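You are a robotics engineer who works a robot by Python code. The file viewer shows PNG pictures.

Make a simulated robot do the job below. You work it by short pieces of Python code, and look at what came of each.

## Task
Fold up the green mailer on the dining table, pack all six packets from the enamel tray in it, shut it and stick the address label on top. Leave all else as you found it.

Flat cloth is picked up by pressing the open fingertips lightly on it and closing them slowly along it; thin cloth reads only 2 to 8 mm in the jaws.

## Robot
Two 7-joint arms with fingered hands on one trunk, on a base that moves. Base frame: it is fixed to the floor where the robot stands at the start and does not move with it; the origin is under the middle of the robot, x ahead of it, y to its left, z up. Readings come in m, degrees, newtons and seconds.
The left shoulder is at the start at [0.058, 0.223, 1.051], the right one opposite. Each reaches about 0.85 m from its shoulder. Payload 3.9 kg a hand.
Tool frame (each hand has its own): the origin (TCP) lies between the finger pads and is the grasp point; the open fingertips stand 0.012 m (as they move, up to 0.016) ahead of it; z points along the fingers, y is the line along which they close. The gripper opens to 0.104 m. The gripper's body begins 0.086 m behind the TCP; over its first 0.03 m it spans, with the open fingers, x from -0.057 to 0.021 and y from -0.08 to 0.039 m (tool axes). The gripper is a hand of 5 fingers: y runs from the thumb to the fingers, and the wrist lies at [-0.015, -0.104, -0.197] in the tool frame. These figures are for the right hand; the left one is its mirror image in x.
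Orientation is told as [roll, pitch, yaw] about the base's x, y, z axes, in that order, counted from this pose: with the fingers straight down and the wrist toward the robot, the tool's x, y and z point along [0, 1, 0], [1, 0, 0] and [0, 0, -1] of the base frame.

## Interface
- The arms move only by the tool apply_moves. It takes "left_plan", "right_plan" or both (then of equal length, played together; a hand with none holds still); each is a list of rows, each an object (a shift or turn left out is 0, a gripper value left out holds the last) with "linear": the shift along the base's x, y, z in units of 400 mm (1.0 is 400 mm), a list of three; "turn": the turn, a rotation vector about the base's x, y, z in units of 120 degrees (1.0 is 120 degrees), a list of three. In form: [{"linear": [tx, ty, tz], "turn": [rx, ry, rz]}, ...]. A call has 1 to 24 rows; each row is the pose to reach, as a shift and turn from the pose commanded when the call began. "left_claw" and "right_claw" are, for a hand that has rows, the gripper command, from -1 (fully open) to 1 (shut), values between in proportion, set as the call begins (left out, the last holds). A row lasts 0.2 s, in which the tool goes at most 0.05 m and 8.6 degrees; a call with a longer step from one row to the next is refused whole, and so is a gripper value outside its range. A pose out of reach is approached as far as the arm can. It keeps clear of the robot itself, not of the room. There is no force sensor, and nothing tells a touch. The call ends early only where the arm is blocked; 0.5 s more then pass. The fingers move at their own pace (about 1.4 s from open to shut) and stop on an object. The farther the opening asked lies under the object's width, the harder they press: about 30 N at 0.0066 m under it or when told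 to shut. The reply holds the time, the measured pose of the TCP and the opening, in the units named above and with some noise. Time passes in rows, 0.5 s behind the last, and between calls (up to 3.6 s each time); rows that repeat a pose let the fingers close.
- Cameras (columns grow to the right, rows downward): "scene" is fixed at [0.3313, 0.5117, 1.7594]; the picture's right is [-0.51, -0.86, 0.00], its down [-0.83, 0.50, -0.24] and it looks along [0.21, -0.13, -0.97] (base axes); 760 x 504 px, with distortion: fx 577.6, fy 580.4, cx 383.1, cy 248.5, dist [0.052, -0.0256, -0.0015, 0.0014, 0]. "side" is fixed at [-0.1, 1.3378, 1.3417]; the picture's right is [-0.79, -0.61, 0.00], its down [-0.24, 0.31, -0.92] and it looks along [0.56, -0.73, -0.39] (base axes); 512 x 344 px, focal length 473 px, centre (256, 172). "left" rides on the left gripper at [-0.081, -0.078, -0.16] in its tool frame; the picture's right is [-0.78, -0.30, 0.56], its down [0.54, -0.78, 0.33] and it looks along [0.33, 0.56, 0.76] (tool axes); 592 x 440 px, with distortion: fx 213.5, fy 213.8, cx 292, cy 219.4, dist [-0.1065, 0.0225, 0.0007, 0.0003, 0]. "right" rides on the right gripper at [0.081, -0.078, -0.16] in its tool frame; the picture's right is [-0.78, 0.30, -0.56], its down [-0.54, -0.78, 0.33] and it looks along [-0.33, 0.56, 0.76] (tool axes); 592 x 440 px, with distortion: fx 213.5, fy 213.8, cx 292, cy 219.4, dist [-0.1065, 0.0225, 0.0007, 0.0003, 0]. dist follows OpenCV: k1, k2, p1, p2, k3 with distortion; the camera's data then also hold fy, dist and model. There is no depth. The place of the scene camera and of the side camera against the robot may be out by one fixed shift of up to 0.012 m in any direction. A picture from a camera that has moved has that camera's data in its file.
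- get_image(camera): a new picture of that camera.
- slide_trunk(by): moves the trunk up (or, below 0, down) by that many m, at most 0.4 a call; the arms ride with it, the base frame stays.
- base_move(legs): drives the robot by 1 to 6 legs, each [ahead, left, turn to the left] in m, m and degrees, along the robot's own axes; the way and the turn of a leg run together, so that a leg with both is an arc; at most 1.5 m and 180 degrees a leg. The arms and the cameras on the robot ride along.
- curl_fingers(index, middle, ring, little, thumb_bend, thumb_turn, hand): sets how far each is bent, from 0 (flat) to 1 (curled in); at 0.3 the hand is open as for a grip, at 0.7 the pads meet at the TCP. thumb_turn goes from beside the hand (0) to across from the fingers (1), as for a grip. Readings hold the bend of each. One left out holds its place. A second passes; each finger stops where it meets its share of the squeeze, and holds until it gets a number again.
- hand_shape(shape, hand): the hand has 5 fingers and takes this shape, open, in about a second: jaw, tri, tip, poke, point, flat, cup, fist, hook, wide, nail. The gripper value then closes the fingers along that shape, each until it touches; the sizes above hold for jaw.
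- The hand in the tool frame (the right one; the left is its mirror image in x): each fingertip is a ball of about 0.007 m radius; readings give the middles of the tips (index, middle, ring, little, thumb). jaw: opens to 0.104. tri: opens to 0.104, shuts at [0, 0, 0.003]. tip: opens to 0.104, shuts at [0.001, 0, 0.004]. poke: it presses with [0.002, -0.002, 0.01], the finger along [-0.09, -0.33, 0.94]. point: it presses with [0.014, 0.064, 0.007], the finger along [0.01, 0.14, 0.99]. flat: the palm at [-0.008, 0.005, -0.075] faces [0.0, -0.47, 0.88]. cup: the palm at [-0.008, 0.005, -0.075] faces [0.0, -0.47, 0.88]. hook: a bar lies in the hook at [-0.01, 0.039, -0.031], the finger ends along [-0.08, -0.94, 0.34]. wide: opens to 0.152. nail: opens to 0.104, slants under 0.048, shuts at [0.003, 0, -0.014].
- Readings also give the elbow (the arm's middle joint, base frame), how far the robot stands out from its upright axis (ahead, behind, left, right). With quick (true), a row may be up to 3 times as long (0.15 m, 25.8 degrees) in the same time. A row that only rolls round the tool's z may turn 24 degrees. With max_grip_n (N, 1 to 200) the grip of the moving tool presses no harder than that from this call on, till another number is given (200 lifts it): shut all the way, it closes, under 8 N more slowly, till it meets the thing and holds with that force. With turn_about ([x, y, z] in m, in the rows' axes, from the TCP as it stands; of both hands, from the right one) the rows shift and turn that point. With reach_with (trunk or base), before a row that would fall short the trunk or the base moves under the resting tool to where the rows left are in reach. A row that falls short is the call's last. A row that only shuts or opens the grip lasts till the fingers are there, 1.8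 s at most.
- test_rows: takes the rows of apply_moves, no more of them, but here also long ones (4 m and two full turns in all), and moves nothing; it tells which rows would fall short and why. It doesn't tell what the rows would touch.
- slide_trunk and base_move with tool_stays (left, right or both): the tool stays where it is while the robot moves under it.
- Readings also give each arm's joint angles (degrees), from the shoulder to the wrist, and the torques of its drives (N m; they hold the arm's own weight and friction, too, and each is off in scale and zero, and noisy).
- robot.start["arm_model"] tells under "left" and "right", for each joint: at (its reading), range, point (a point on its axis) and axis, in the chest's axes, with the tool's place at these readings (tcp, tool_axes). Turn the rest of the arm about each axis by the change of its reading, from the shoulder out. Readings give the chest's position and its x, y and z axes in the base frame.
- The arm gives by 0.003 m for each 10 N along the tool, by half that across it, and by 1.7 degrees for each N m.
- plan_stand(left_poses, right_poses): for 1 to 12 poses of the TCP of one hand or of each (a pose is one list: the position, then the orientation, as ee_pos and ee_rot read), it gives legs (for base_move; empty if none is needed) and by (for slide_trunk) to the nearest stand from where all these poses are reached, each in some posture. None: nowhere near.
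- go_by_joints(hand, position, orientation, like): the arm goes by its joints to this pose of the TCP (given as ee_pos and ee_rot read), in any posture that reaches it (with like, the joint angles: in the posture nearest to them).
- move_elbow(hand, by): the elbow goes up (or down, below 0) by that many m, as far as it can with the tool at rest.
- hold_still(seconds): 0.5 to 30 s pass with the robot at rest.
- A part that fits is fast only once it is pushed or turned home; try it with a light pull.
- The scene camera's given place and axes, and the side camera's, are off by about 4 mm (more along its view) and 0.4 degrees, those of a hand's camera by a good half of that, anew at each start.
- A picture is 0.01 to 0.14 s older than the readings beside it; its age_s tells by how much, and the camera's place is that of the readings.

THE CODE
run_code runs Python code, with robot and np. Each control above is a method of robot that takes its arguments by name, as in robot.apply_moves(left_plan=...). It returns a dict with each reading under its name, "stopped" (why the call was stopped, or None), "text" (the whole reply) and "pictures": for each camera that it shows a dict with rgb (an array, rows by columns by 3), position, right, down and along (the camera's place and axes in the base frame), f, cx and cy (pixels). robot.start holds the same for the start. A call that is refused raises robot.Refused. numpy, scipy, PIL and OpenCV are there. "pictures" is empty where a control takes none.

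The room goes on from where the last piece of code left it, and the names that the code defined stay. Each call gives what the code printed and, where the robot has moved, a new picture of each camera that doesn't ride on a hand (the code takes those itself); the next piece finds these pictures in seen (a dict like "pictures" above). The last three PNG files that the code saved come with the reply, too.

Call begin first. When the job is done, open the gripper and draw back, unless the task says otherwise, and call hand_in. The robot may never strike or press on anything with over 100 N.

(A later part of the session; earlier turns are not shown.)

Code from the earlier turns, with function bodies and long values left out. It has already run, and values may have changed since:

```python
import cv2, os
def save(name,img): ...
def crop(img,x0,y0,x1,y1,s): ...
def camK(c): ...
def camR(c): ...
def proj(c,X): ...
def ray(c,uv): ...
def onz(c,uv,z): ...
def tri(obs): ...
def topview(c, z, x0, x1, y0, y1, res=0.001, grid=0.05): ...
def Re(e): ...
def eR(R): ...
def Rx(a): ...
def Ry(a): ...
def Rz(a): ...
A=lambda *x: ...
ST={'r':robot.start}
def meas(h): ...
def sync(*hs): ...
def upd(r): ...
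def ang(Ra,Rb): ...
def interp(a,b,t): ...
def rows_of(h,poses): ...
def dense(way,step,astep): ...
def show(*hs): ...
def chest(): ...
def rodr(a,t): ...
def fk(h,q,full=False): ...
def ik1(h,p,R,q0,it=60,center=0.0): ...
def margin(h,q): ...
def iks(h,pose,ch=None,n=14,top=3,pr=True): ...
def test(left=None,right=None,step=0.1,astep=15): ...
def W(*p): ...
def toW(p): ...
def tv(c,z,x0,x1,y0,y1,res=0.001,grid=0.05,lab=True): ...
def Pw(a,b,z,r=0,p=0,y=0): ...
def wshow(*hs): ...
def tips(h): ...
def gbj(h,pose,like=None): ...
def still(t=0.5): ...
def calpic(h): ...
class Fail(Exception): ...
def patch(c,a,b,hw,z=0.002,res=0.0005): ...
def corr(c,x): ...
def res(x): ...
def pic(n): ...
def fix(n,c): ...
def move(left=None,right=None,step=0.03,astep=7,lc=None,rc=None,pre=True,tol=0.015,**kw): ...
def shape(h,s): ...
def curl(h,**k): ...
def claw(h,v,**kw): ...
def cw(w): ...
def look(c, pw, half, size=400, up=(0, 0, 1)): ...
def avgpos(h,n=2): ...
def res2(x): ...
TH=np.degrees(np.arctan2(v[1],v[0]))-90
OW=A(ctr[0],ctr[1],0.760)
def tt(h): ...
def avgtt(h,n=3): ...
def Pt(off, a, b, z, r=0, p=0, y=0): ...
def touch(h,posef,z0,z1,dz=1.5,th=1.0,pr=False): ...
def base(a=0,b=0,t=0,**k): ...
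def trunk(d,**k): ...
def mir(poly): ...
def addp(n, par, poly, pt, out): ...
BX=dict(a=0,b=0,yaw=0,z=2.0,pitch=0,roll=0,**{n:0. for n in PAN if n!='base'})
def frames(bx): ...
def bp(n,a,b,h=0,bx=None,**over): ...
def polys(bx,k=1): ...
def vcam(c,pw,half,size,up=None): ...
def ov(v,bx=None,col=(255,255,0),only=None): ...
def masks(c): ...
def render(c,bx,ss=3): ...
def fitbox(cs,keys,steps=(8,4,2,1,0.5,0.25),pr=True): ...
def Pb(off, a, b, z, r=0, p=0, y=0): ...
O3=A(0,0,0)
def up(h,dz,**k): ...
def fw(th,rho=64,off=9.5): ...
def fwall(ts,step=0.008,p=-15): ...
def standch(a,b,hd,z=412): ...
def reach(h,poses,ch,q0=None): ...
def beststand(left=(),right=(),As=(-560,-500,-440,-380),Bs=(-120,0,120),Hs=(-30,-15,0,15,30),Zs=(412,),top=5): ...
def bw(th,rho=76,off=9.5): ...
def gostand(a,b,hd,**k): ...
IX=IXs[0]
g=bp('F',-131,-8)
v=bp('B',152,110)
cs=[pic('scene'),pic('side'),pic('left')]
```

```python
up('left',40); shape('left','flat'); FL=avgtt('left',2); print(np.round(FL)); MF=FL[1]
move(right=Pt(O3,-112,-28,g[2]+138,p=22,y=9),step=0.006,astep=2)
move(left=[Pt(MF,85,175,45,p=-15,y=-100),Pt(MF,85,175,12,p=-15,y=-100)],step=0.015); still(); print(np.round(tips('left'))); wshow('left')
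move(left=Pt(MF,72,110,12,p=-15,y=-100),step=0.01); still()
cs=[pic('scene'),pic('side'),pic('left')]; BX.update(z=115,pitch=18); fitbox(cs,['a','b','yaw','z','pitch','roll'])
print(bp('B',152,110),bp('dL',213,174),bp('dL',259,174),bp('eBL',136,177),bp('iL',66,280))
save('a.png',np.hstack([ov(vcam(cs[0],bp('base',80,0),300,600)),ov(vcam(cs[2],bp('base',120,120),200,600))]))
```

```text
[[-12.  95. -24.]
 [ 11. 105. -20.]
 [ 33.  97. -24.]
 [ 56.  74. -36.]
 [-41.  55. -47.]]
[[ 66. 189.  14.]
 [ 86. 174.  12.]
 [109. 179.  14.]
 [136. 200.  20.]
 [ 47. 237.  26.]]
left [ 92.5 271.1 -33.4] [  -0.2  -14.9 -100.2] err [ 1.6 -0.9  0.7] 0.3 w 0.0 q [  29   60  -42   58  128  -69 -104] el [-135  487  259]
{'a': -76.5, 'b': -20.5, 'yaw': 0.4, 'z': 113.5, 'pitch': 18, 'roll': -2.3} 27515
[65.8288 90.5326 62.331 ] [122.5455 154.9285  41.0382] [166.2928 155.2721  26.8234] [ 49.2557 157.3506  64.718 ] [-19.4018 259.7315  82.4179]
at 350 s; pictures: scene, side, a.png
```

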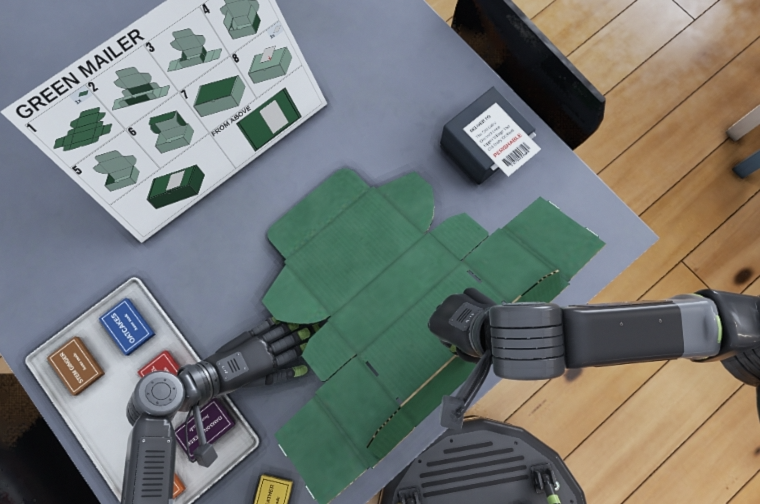

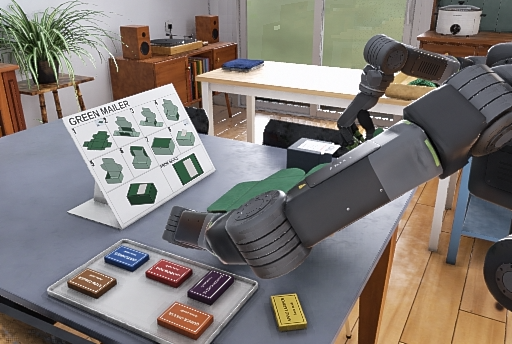

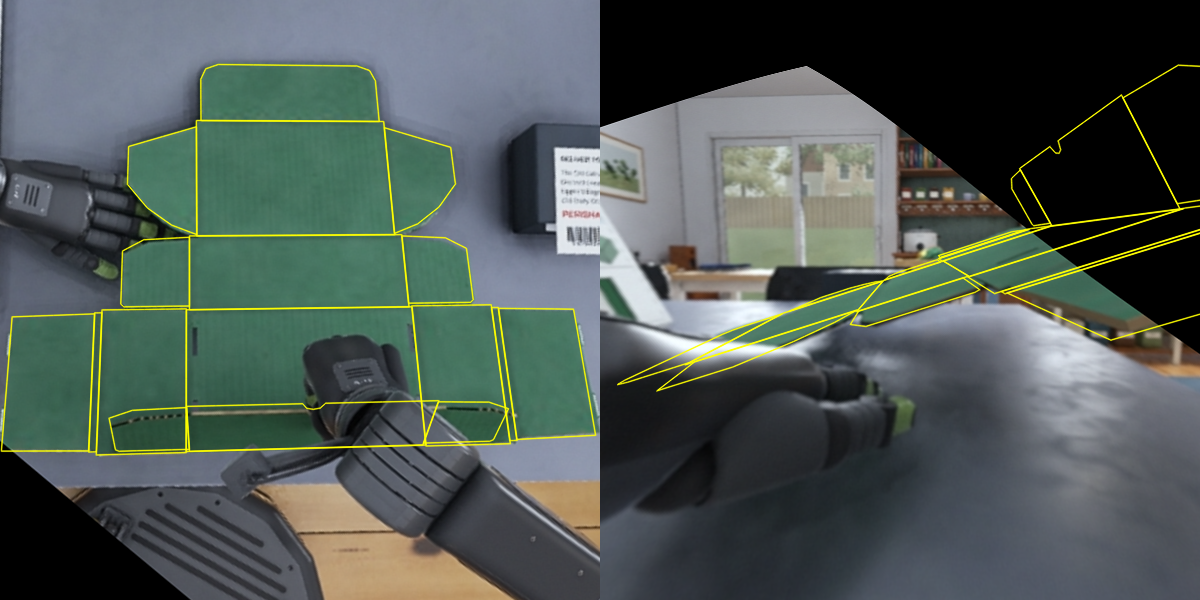

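```python
move(left=Pt(MF,62,58,12,p=-15,y=-100),step=0.008); still()
move(left=[Pt(MF,70,52,22,r=10,p=-15,y=-100),Pt(MF,80,48,32,r=20,p=-15,y=-100)],right=[Pt(O3,-122,-28,g[2]+70,p=17,y=9),Pt(O3,-132,-28,g[2]+2,p=10,y=8)],step=0.006,astep=2); still(); wshow()
claw('right',cw(45)); still()
move(right=Pt(O3,-125,-28,125,p=10,y=8),step=0.012); still()
cs=[pic('scene'),pic('side'),pic('left'),pic('right')]; BX.update(z=12,pitch=-8,roll=0,B=10); fitbox([cs[0],cs[1],cs[3]],['a','b','yaw','z','pitch','roll','B'])
save('a.png',np.hstack([ov(vcam(cs[0],bp('base',80,0),300,600)),ov(vcam(cs[3],bp('base',60,0),260,600))]))
```

```text
left [ 94.2 143.3 -14.7] [  19.8  -15.  -100. ] err [1.1 0.2 1.9] 0.2 w 0.0 q [ 25  59 -44  84 118 -35 -96] el [-144  490  252]
right [-133.   -28.3   62.4] [-0.2 10.2  7.9] err [-1.  -0.3  0.2] 0.3 w 0.0 q [ 64  18 -85 109  42 -78  52] el [-372 -303  262]
{'a': -77.0, 'b': -22.5, 'yaw': 0.6, 'z': 33.5, 'pitch': -6.1, 'roll': 4.9, 'B': 7.8} 26227
at 363 s; pictures: scene, side, a.png
```

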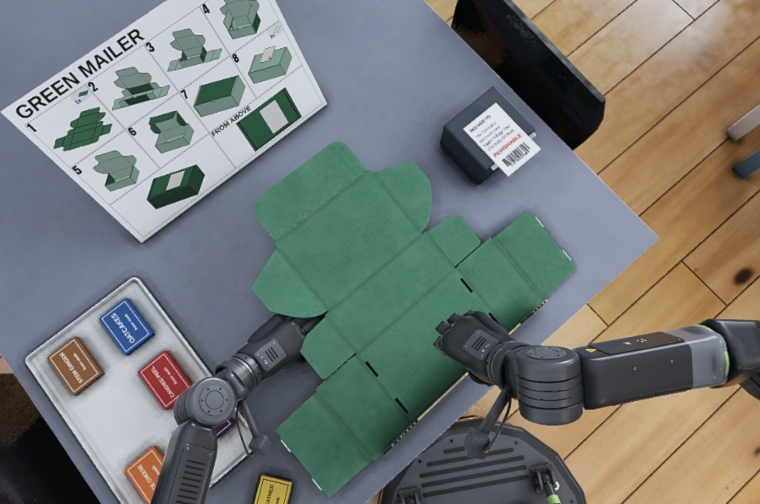

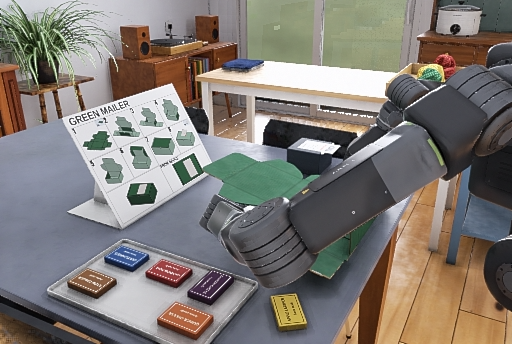

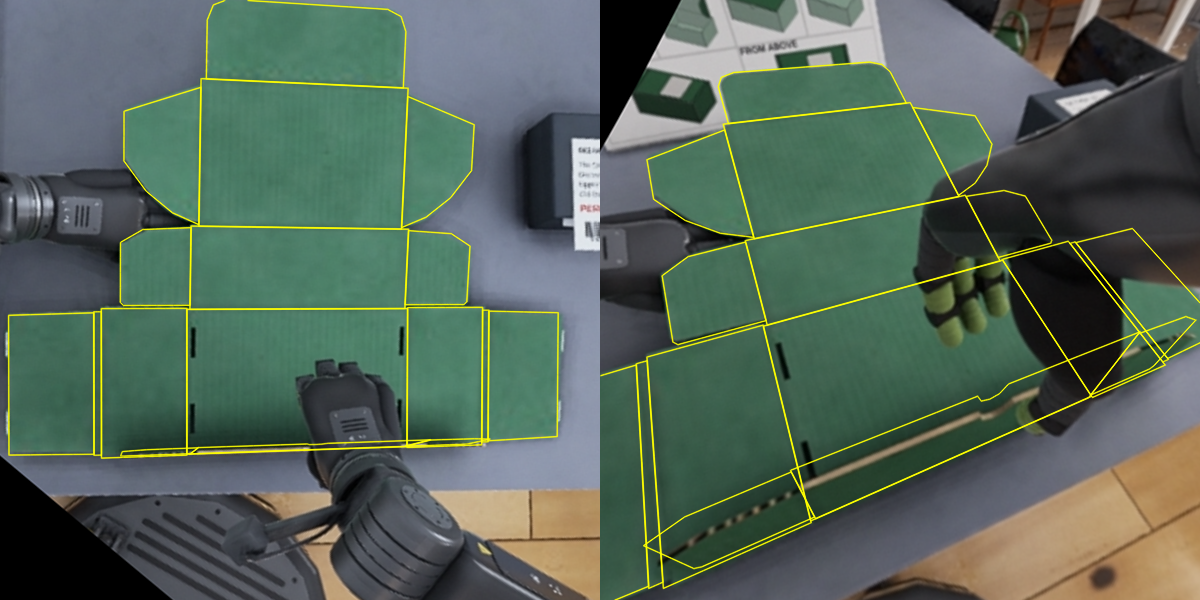

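```python
BX.update(a=-78,b=-22,yaw=0.5,z=2,pitch=0,roll=0)
move(right=[Pb(O3,-20,-40,125,y=50),Pb(O3,-8,-45,110,y=80)],rc=cw(85))
move(right=Pb(O3,-8,-45,50,y=80),step=0.015); move(right=Pb(O3,-8,-45,6,y=80),step=0.005); still(); wshow()
cs=[pic('scene'),pic('side'),pic('left'),pic('right')]; BX.update(B=30); fitbox([cs[0],cs[1]],['a','b','yaw','B','lid','eBL','dL'])
save('a.png',np.hstack([ov(vcam(cs[0],bp('base',80,0),300,600)),ov(vcam(cs[2],bp('base',120,100),160,600))]))
```

```text
left [ 95.1 143.4 -16.7] [  19.9  -14.8 -100. ] err [ 2.1  0.3 -0.1] 0.2 w 0.096 q [ 25  59 -44  83 118 -35 -96] el [-142  488  248]
right [-83.3 -66.7  14.2] [-0.6 -1.2 80.1] err [2.3 0.4 8.2] 1.4 w 0.0853 q [ 61  15 -77  73  94 -64 -64] el [-371 -291  245]
{'a': -74.5, 'b': -22.0, 'yaw': 0.2, 'B': 38, 'lid': 6.0, 'eBL': 13.8, 'dL': 4.8} 18517
at 370 s; pictures: scene, side, a.png
```

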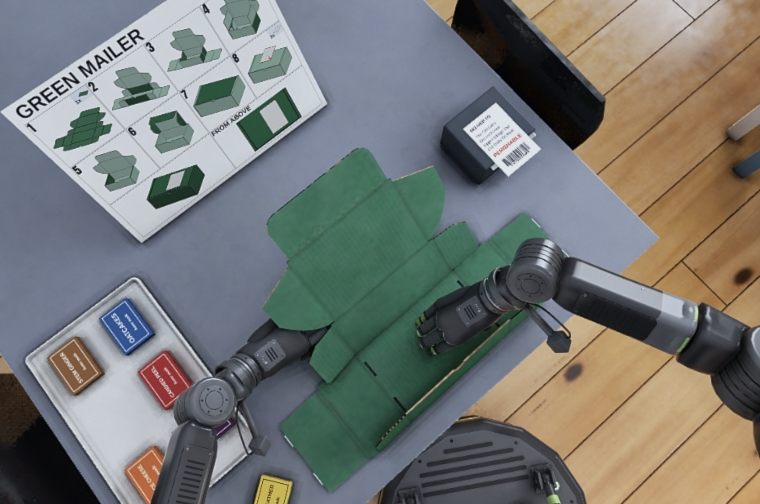

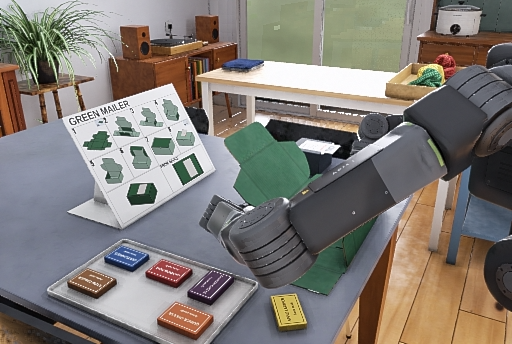

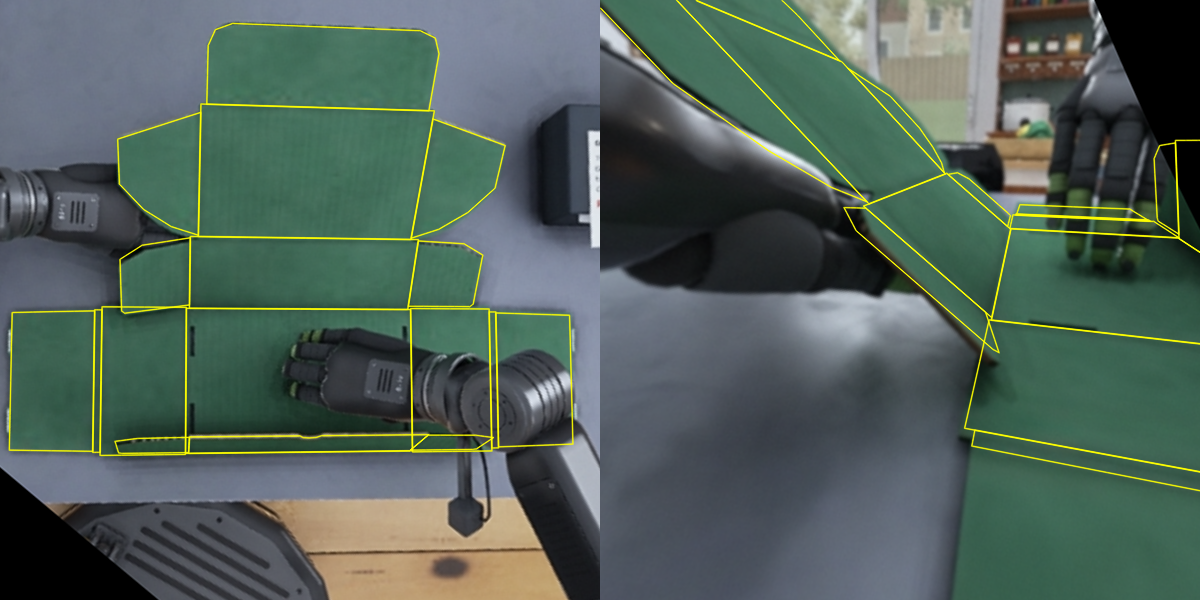

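```python
IX=FL[0]
def bwall(ts,b=55,r=15,p=-8,y=-115,rho=70,step=0.008): move(left=[Pb(IX,bw(t,rho)[0],b,bw(t,rho)[1],r=r,p=p,y=y) for t in ts],step=step,astep=3); still()
bwall([52],b=70,r=20,p=-12,y=-112)
curl('left',thumb_turn=0.45,thumb_bend=0.9); print(np.round(tt('left')))
bwall([62,72,82,92]); wshow()
cs=[pic('scene'),pic('side'),pic('left'),pic('right')]; BX.update(B=90,eBL=0,dL=0); fitbox([cs[0],cs[1]],['a','b','yaw','B','lid'])
save('a.png',np.hstack([ov(vcam(cs[0],bp('base',40,0,100),300,600)),ov(vcam(cs[2],bp('base',70,80,80),160,600))]))
```

```text
[[-12.  96. -25.]
 [ 10. 106. -21.]
 [ 32.  98. -24.]
 [ 56.  75. -37.]
 [-41.  53. -43.]]
left [ 58.  109.1  40. ] [  14.9   -8.2 -114.6] err [0.1 0.1 1.4] 0.3 w 0.0466 q [ 40  60 -52  90 108 -51 -83] el [-113  471  278]
right [-85.8 -65.   14.1] [-0.4 -0.3 80.6] err [-0.2  2.1  8.1] 0.5 w 0.0829 q [ 62  15 -78  73  94 -64 -64] el [-369 -291  250]
{'a': -83.0, 'b': -19.0, 'yaw': 4.8, 'B': 82, 'lid': -2.0} 18375
at 376 s; pictures: scene, side, a.png
```

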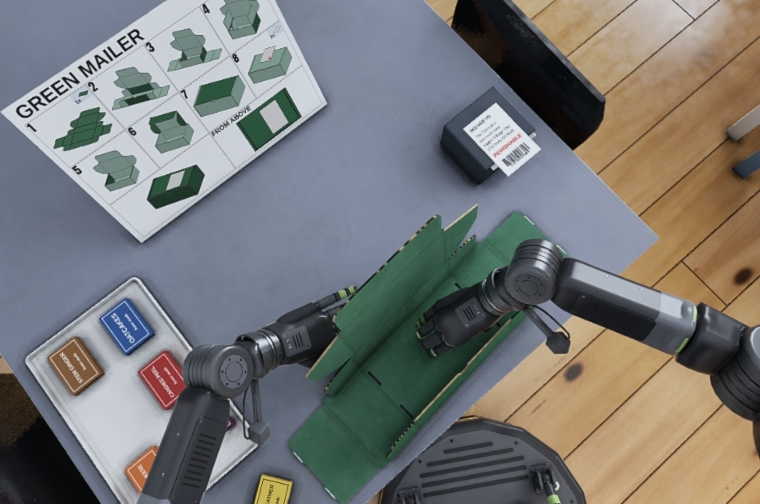

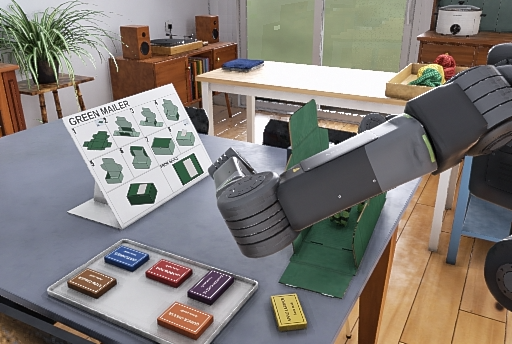

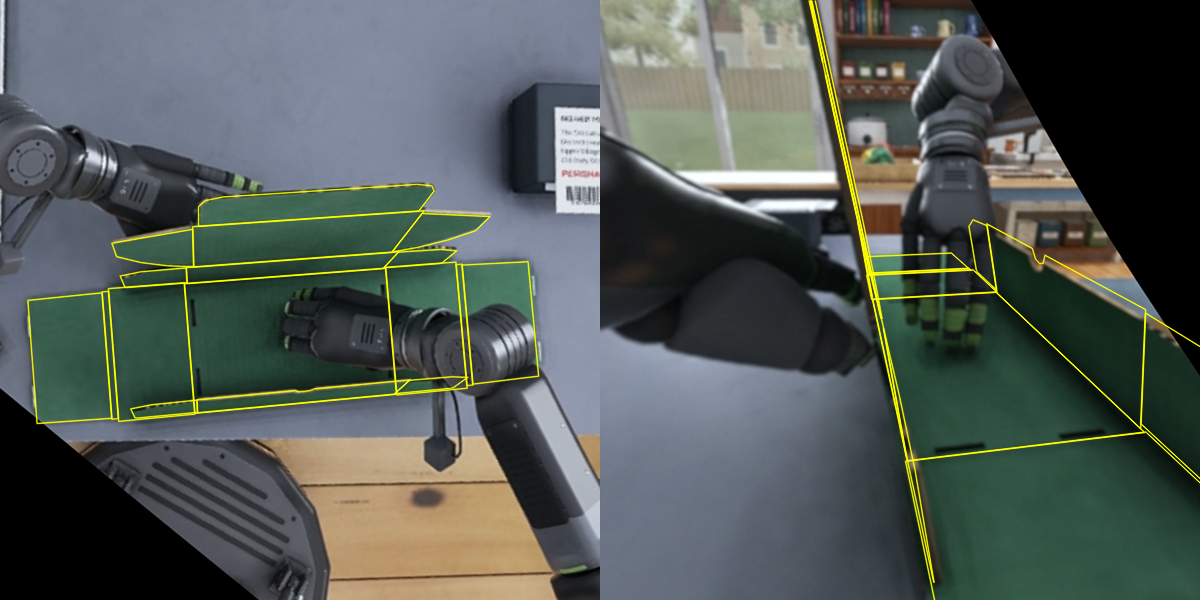

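```python
LOG=[]
def upd(r):
    ST['r']=r; LOG.append({k:v for k,v in r.items() if k not in('pictures','text')})
    if r['stopped']: print('STOPPED:',r['stopped'])
    return r
up('right',-7,tol=0.03,pre=False); still(); wshow('right')
bwall([90,100],b=45,y=-112); t1=np.array(ST['r']['left_joint torques'])
cs=[pic('scene'),pic('side')]; BX.update(B=97); fitbox(cs,['a','b','yaw','B','lid'])
still(10); t2=np.array(ST['r']['left_joint torques'])
bwall([85,70,55,45],b=55,y=-112); t3=np.array(ST['r']['left_joint torques'])
cs=[pic('scene'),pic('side'),pic('left')]; BX.update(B=60); fitbox(cs[:2],['a','b','yaw','B','lid'])
print(t1,t2,t3,sep='\n')
save('a.png',np.hstack([ov(vcam(cs[0],bp('base',40,0,100),300,500)),ov(vcam(cs[2],bp('base',70,80,60),140,500))]))
```

```text
right [-85.6 -63.8  13.6] [-0.6 -0.2 80.5] err [ 0.   3.3 14.6] 0.6 w 0.0822 q [ 62  15 -79  73  94 -64 -64] el [-365 -288  252]
{'a': -82.5, 'b': -19.8, 'yaw': 4.9, 'B': 97.5, 'lid': 4.2} 18531
{'a': -83.5, 'b': -19.8, 'yaw': 4.6, 'B': 68, 'lid': 4.2} 18481
[9.32 7.97 6.32 2.76 0.56 0.31 0.04]
[9.69 7.65 6.86 2.24 0.56 0.22 0.01]
[11.22  8.69  7.17  2.08  0.58  0.32  0.16]
at 393 s; pictures: scene, side, a.png
```

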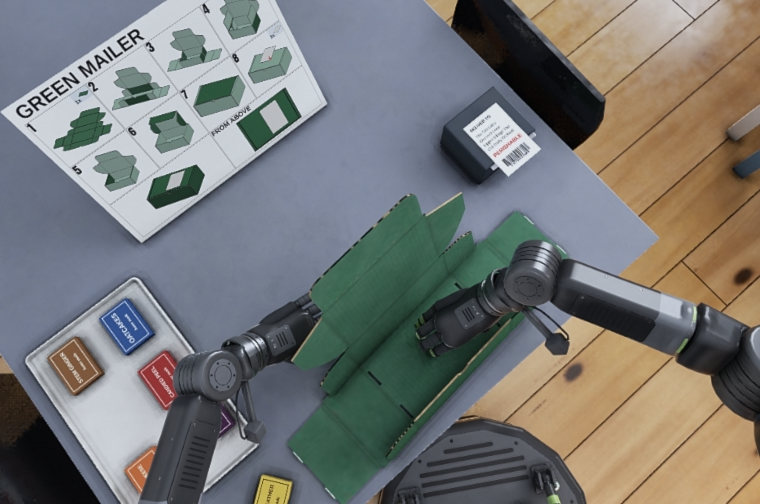

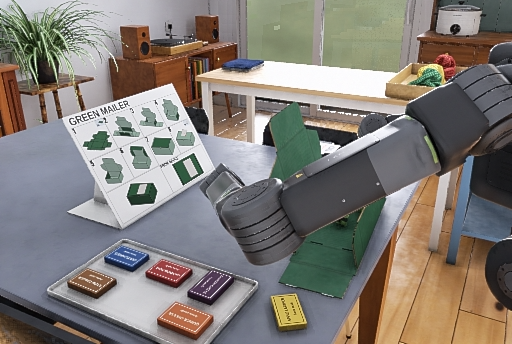

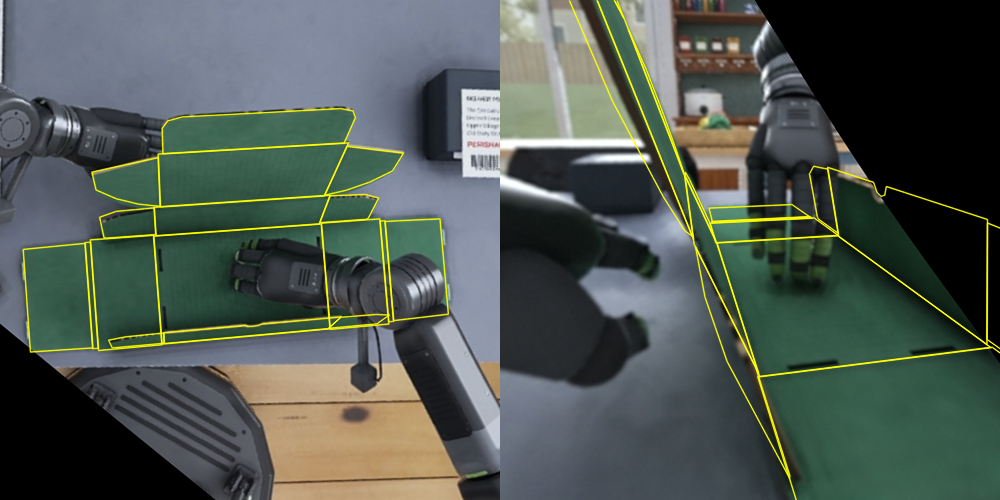

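```python
up('right',115,tol=0.03)
move(right=[Pb(O3,-5,-150,125,y=40),Pb(O3,0,-215,110,y=0)],rc=-1); move(right=Pb(O3,0,-215,30,y=0),step=0.015); move(right=Pb(O3,0,-215,-1,y=0),step=0.006,tol=0.03); still(); wshow('right')
bwall([60,75,90],b=35,y=-112,step=0.006); bwall([100,110,119],b=35,y=-112,r=10,p=-5,step=0.002)
cs=[pic('scene'),pic('side'),pic('left')]; BX.update(B=116); fitbox(cs[:2],['a','b','yaw','B','lid'])
i1=ov(vcam(cs[2],bp('base',50,80,60),140,500))
still(20)
bwall([105,90,75,65],b=45,y=-112)
cs=[pic('scene'),pic('side'),pic('left')]; BX.update(B=90); fitbox(cs[:2],['a','b','yaw','B','lid'])
save('a.png',np.hstack([i1,ov(vcam(cs[0],bp('base',40,0,100),300,500)),ov(vcam(cs[2],bp('base',70,80,60),140,500))]))
```

```text
right [ -64.3 -233.9   13. ] [-0.4 -1.9  4.3] err [ 1.9  0.1 14. ] 2.0 w 0.0993 q [ 59  34 -79  88  46 -45  27] el [-454 -359  262]
{'a': -84.5, 'b': -19.8, 'yaw': 5.5, 'B': 109, 'lid': 7.8} 16937
{'a': -84.5, 'b': -19.5, 'yaw': 5.2, 'B': 76.5, 'lid': 19.2} 17910
at 435 s; pictures: scene, side, a.png
```

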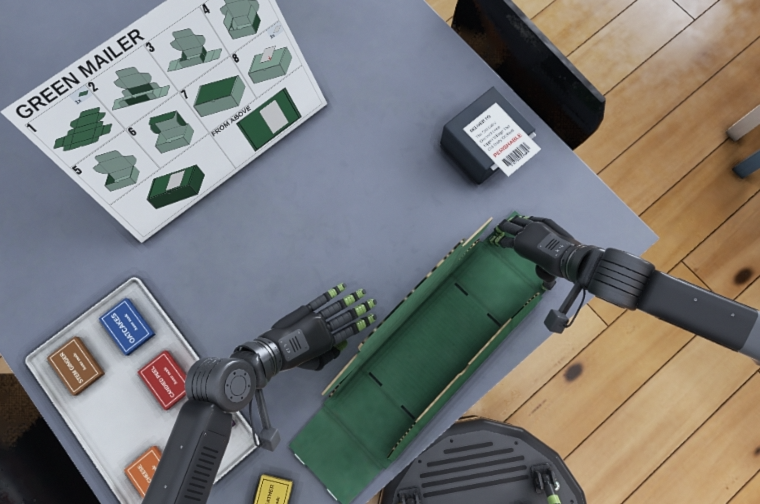

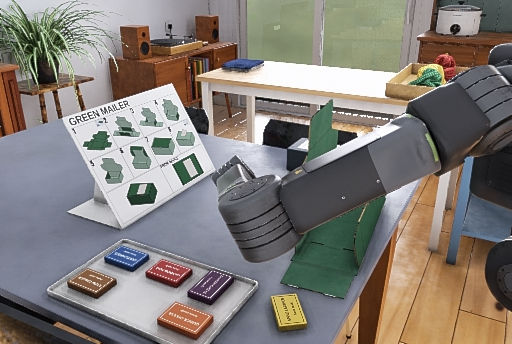

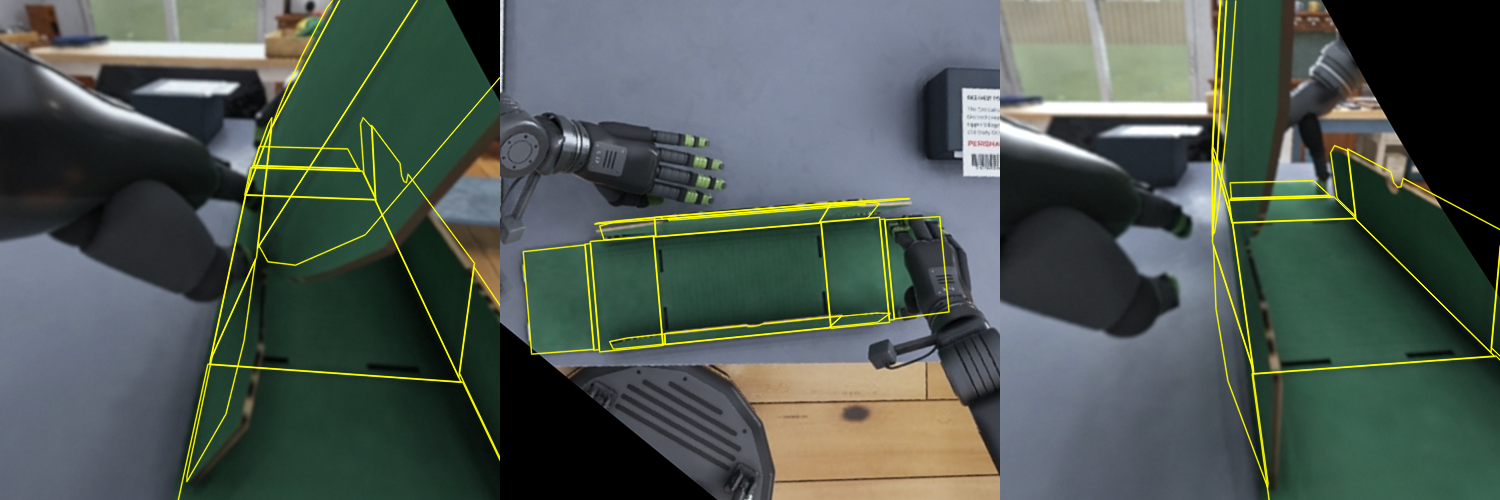

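```python
def B2W(p):
    p=np.array(p,float); return p@Rz(BX['yaw']).T+A(BX['a'],BX['b'],0)
def W2B(p): return (np.array(p,float)-A(BX['a'],BX['b'],0))@Rz(BX['yaw'])
def pv(c,ax,val,u0,u1,v0,v1,res=0.6,grid=20):
    # rectify on plane ax=val in the box frame. ax 'b': right=-a (seen from left) ; 'a': right=-b ; 'z': right=-b, up=a
    us=np.arange(u1,u0,-res); vs=np.arange(v1,v0,-res); V,U=np.meshgrid(vs,us,indexing='ij'); K=np.full(U.size,float(val))
    X={'b':(U.ravel(),K,V.ravel()),'a':(K,U.ravel(),V.ravel()),'z':(V.ravel(),U.ravel(),K)}[ax]
    uv=proj(c,W(B2W(np.stack(X,1))/1000)).astype(np.float32)
    im=np.ascontiguousarray(cv2.remap(c['rgb'],uv[:,0].reshape(U.shape),uv[:,1].reshape(U.shape),cv2.INTER_CUBIC))
    im=(255*(im/255.)**0.75).astype(np.uint8)
    for v in np.arange(np.ceil(v0/grid)*grid,v1,grid):
        r=int(round((v1-v)/res)); cv2.putText(im,'%d'%v,(1,r+3),0,0.35,(255,255,0),1)
        for u in np.arange(np.ceil(u0/grid)*grid,u1,grid): cv2.drawMarker(im,(int(round((u1-u)/res)),r),(255,255,0),cv2.MARKER_CROSS,4,1)
    for u in np.arange(np.ceil(u0/grid)*grid,u1,grid): cv2.putText(im,'%d'%u,(int(round((u1-u)/res))-10,10),0,0.35,(255,255,0),1)
    return im
def hs(*ims):
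    H=max(i.shape[0] for i in ims); return np.hstack([np.pad(i,((0,H-i.shape[0]),(0,4),(0,0))) for i in ims])
up('right',110,tol=0.03)
move(left=[Pb(IX,130,160,90,r=5,p=-5,y=-105),Pb(IX,100,210,90,p=-10,y=-90)]); still()
cl=pic('left'); cr=pic('right'); cs_=pic('scene')
save('a.png',hs(pv(cl,'b',110,-130,130,-20,320),pv(cr,'b',-110,-130,130,-20,320),pv(cs_,'z',82,-200,200,-130,130)))
```

```text
at 441 s; pictures: scene, side, a.png
```

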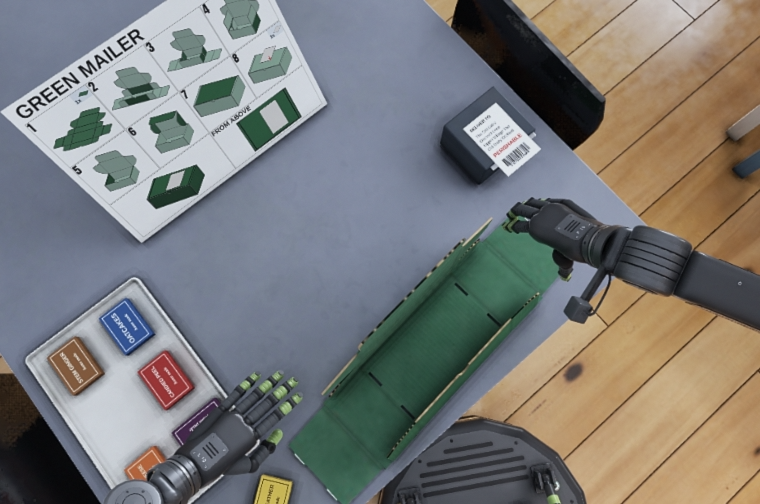

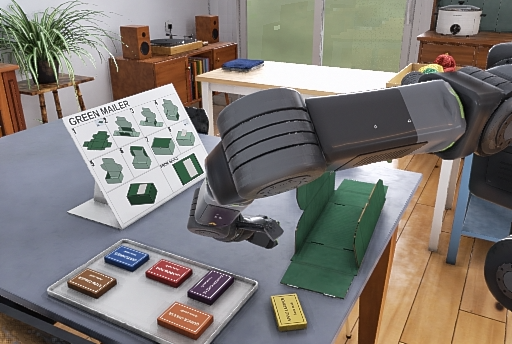

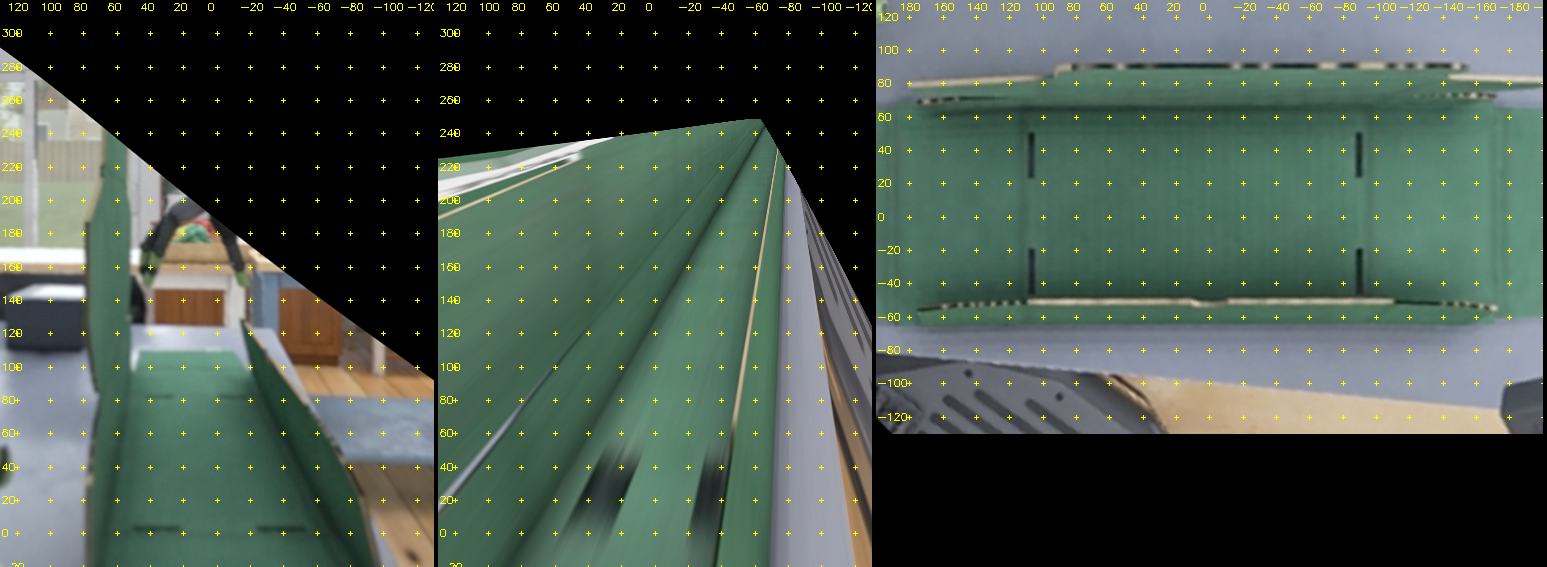

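```python
BX.update(B=90,lid=2,F=104,eBL=0,eBR=0,dL=0,dR=0)
move(left=Pb(IX,40,260,110,p=0,y=-80)); shape('left','point'); curl('left',index=0.05,thumb_turn=1.0,thumb_bend=1.0); IXL=avgtt('left',2)[0]; print(IXL)
def earpose(side,wall,phi,IXh,rad=50,r=48,off=9.5):
    s=1 if side=='L' else -1; n='e'+wall+side; ov_={n:phi}
    if wall=='F':
        ov_['F']=min(BX['F'],90+np.degrees(np.arcsin(min(1,4/(67*max(0.01,np.sin(np.radians(max(phi,1)))))))))
        y=np.interp(phi,[0,60,130],[-68,-75,-95]); p=bp(n,-71-r,s*(110+rad),-off,**ov_)
    else:
        y=np.interp(phi,[0,60,130],[-110,-90,-70]); p=bp(n,71+r,s*(110+rad),-off,**ov_)
    return Pt(IXh,*p,y=s*y+BX['yaw'])
IXR=IXL*A(-1,1,1)
Ls=[earpose('L',w,f,IXL) for w in 'FB' for f in (-15,130)]+[Pb(O3,0,215,10)]
Rs=[earpose('R',w,f,IXR) for w in 'FB' for f in (-15,130)]+[Pb(O3,0,-215,10)]
beststand(Ls,Rs,As=(-620,-570,-520),Bs=(-60,),Hs=(5,),Zs=(330,412,490))
```

```text
[-10.35  90.4  -18.4 ]
15 -520 -60 5 330 [15. 41. 23. 35. 17.] [15. 41. 23. 35. 17.]
15 -520 -60 5 412 [23. 50. 15. 42. 26.] [23. 50. 15. 42. 26.]
-11 -520 -60 5 490 [ 33.  57. -11.  52.  37.] [ 33.  57. -11.  52.  37.]
-16 -570 -60 5 330 [ 24.  40. -11.  46.  27.] [ 25.  39. -16.  47.  27.]
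-28 -570 -60 5 412 [ 31.  47. -27.  53.  35.] [ 32.  46. -28.  54.  35.]
at 446 s; pictures: scene, side
```

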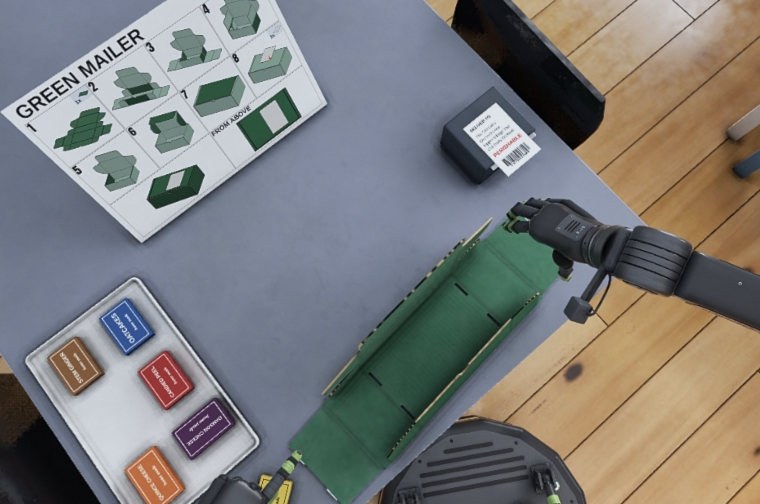

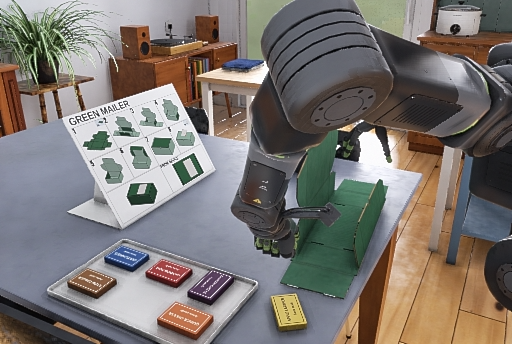

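```python
move(left=Pb(IXL,20,250,130,y=-70),right=Pb(O3,0,-225,110,y=20))
r=upd(robot.base_move(legs=[[0.0,-0.10,18]],tool_stays='both')); sync(); print(np.round(toW(chest()[0])*1000),r['robot x, y, heading'][2]-TH)
gostand(-515,-58,5,tool_stays='both'); wshow()
cs=[pic('scene')]; fitbox(cs,['a','b','yaw'])
move(right=Pb(O3,0,-215,30,y=0),step=0.02); move(right=Pb(O3,0,-215,3,y=0),step=0.006,tol=0.03)
p,R=earpose('L','F',-20,IXL); move(left=[(p+W(0,0.04,0.07)-OW,R),(p+W(0,0.04,0)-OW,R),(p,R)],step=0.02)
move(left=[earpose('L','F',f,IXL) for f in (0,15,30,45,60,75,90)],step=0.005); still()
BX['eFL']=88; BX['F']=95
cs=[pic('scene'),pic('left')]
save('a.png',hs(ov(vcam(cs[0],bp('base',0,60,40),180,500)),ov(vcam(cs[1],bp('base',-20,110,40),120,500))))
```

```text
[-536.   24.  411.] -12.264021381165861
chest [-508.  -55.  411.] 4.8
left [-113.6  315.   113.1] [ -0.1   0.2 -65. ] err [0. 0. 0.] 0.0 w 0.0432 q [ 29  68 -29 100 100 -70 -54] el [-442  475  301]
right [ -65.  -243.8  112. ] [-0.2  0.  25.3] err [0. 0. 0.] 0.0 w 0.1042 q [ 58  69 -72 128  45 -58  46] el [-309 -560  338]
{'a': -82.8, 'b': -19.5, 'yaw': 5.3} 10867
at 469 s; pictures: scene, side, a.png
```

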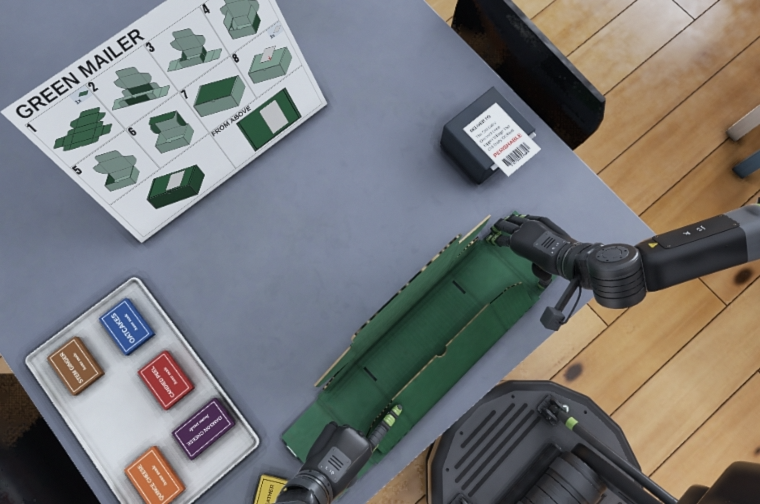

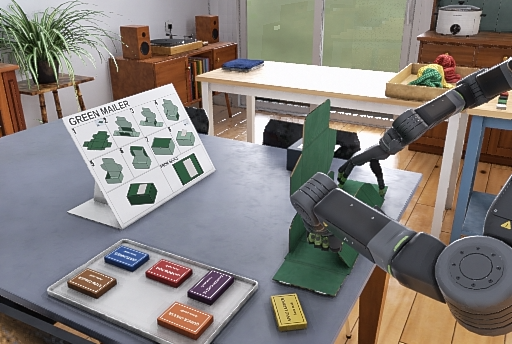

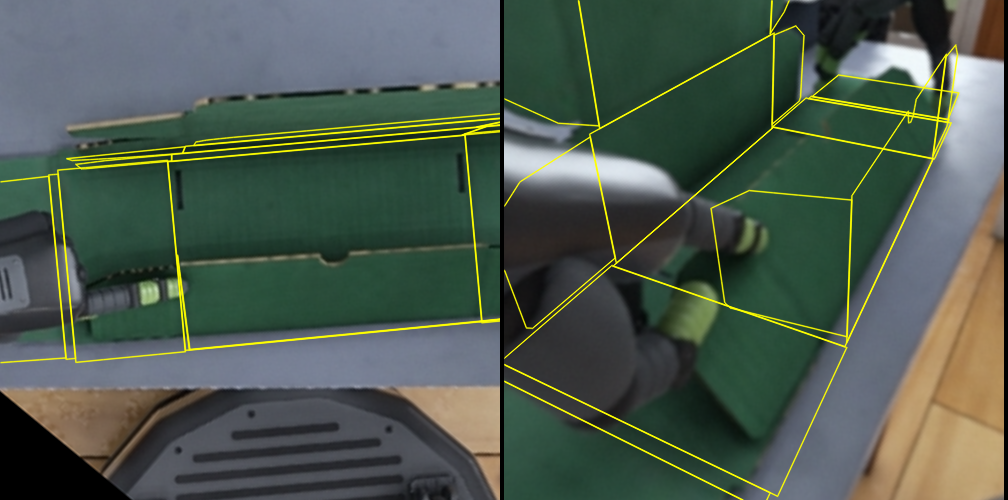

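```python
BX.update(F=104,eFL=0)
move(left=[Pb(IXL,-45,130,62,y=-78),Pb(IXL,-75,150,58,y=-72),Pb(IXL,-85,205,70,y=-70),Pb(IXL,-40,230,110,y=-80)],step=0.015); still()
c=pic('scene'); BX['F']=110; fitbox([c],['a','b','yaw'])
save('a.png',hs(pv(c,'z',80,-200,200,-130,130),pv(pic('left'),'b',110,-130,130,-20,200)))
```

```text
{'a': -74.2, 'b': -16.5, 'yaw': 3.5} 11270
at 477 s; pictures: scene, side, a.png
```

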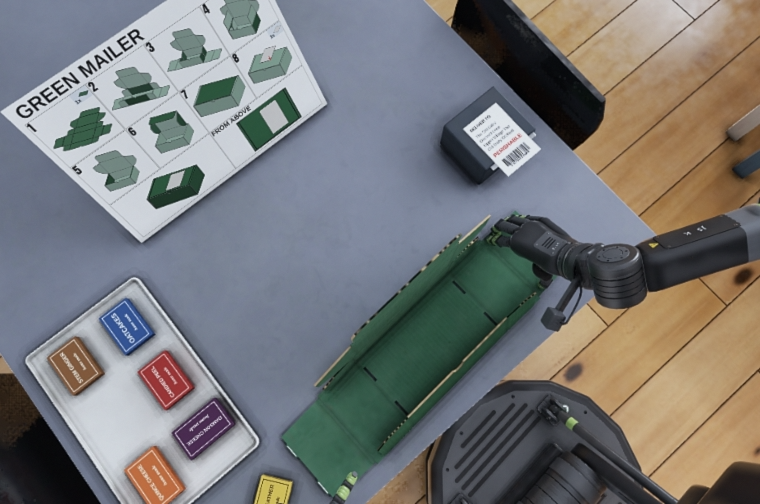

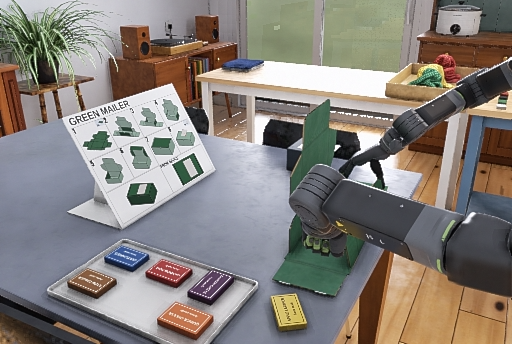

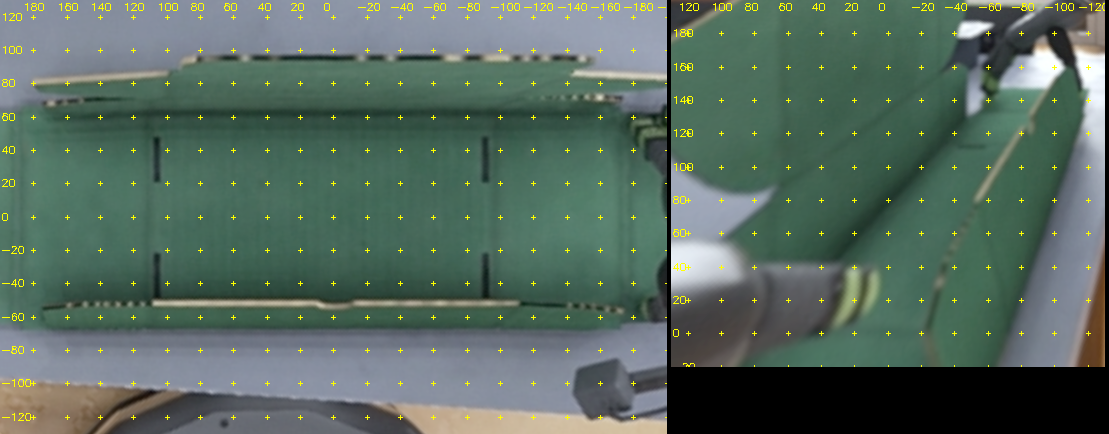

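```python
BX['F']=103
up('right',110,tol=0.03)
g=bp('F',-133,35)
move(right=[Pb(O3,-50,-130,135,y=10),Pt(O3,g[0],g[1],125,p=8,y=BX['yaw']+7)],rc=cw(45))
move(right=Pt(O3,*g,p=8,y=BX['yaw']+7),step=0.015); claw('right',1,max_grip_n=30); still()
g2=bp('F',-133,35,F=91)
move(right=[Pt(O3,g[0],g[1],g[2]-2,p=8,y=BX['yaw']+7),Pt(O3,g2[0],g2[1],g2[2]-2,p=0,y=BX['yaw']+7)],step=0.003,astep=2); still(); wshow('right')
c=pic('scene'); BX['F']=92; fitbox([c],['a','b','yaw'])
save('a.png',hs(pv(c,'z',80,-200,200,-130,130),pv(pic('left'),'b',110,-130,130,-20,200)))
```

```text
right [-144.4   15.5   63.3] [ 0.1 -0.2 10.4] err [1.8 1.3 1.3] 0.2 w 0.0 q [  56   15  -87  118   17 -100   87] el [-189 -312  218]
{'a': -76.8, 'b': -23.2, 'yaw': -4.3} 11989
at 489 s; pictures: scene, side, a.png
```

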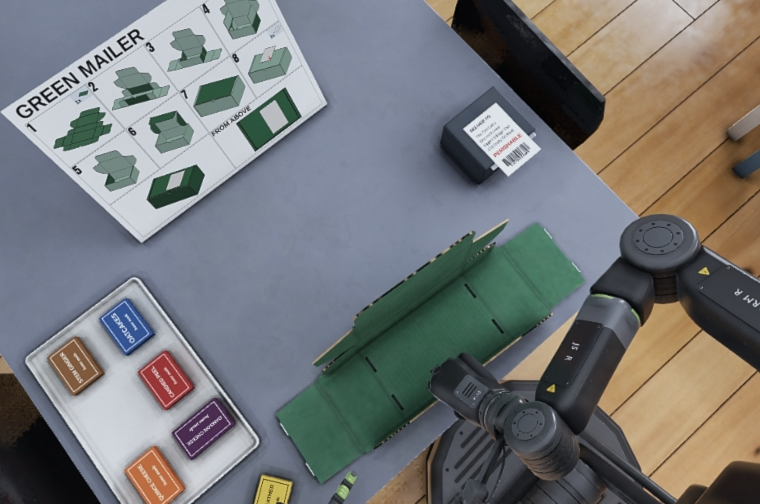

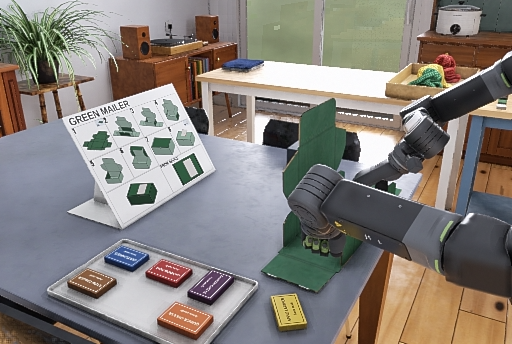

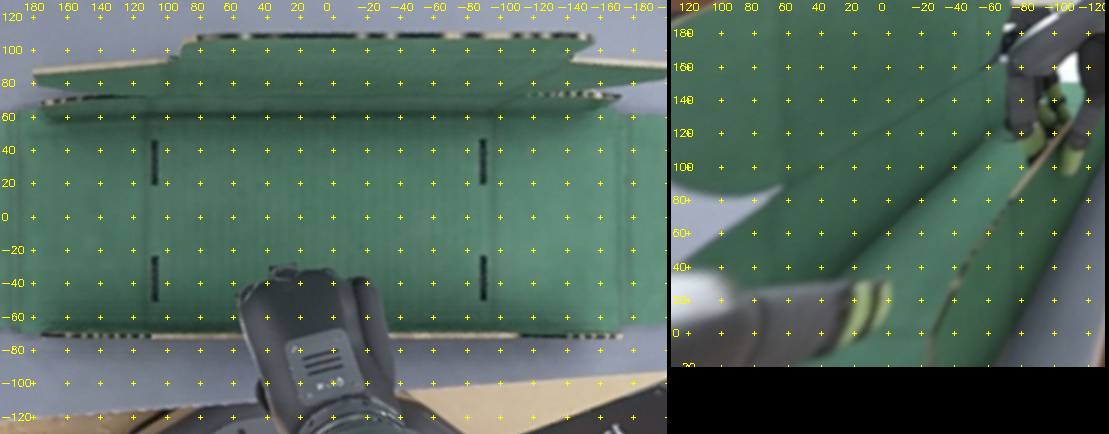

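```python
BX['F']=90
def ear(h,side,wall,IXh,fs,step=0.005,**k):
    k={'rad':52,'r':24,**k}; move(**{h:[earpose(side,wall,f,IXh,**k) for f in fs]},step=step); still()
p,R=earpose('L','F',-18,IXL,rad=52,r=24); move(left=[(p+W(0,0.04,0.07)-OW,R),(p+W(0,0.04,0)-OW,R),(p,R)],step=0.02)
ear('left','L','F',IXL,(0,15,30,45,60))
BX['eFL']=58
cs=[pic('scene'),pic('left')]
save('a.png',hs(ov(vcam(cs[0],bp('base',0,60,40),180,500)),ov(vcam(cs[1],bp('base',-20,110,40),120,500))))
```

```text
at 497 s; pictures: scene, side, a.png
```

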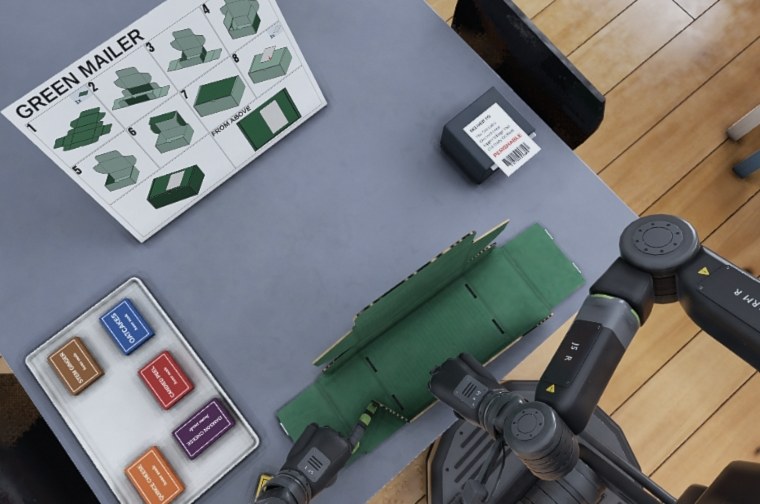

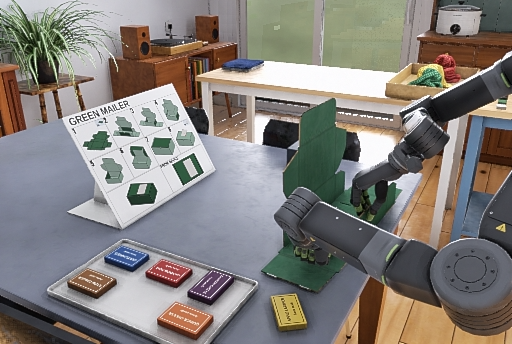

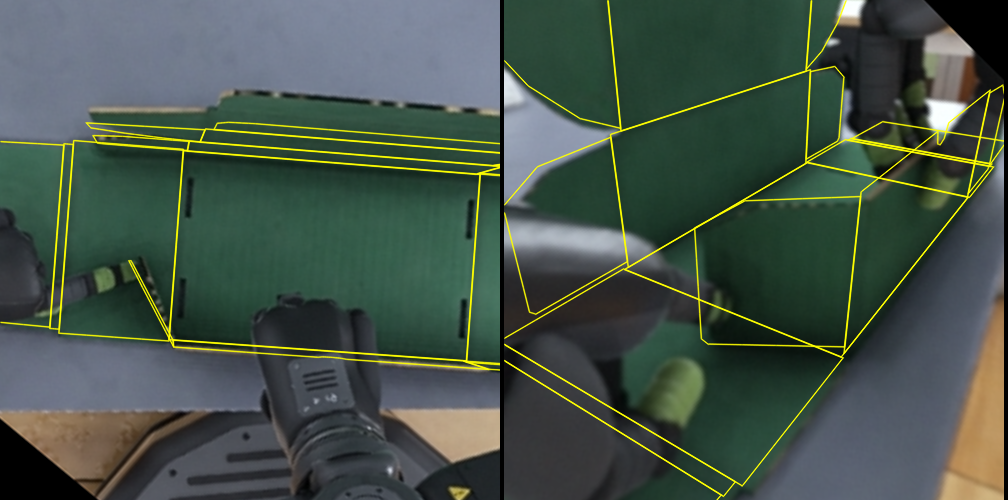

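```python
ear('left','L','F',IXL,(75,90,105,118,128)); still(2)
c1=pic('scene')
ear('left','L','F',IXL,(115,100,85,70),step=0.008)
move(left=Pb(IXL,-20,175,50,y=-80),step=0.015); still()
c=pic('scene'); fitbox([c],['a','b','yaw'])
save('a.png',hs(pv(c1,'z',76,0,200,-110,110,res=0.5),pv(c,'z',76,0,200,-110,110,res=0.5)))
```

```text
{'a': -75.0, 'b': -25.2, 'yaw': -4.3} 12120
at 508 s; pictures: scene, side, a.png
```

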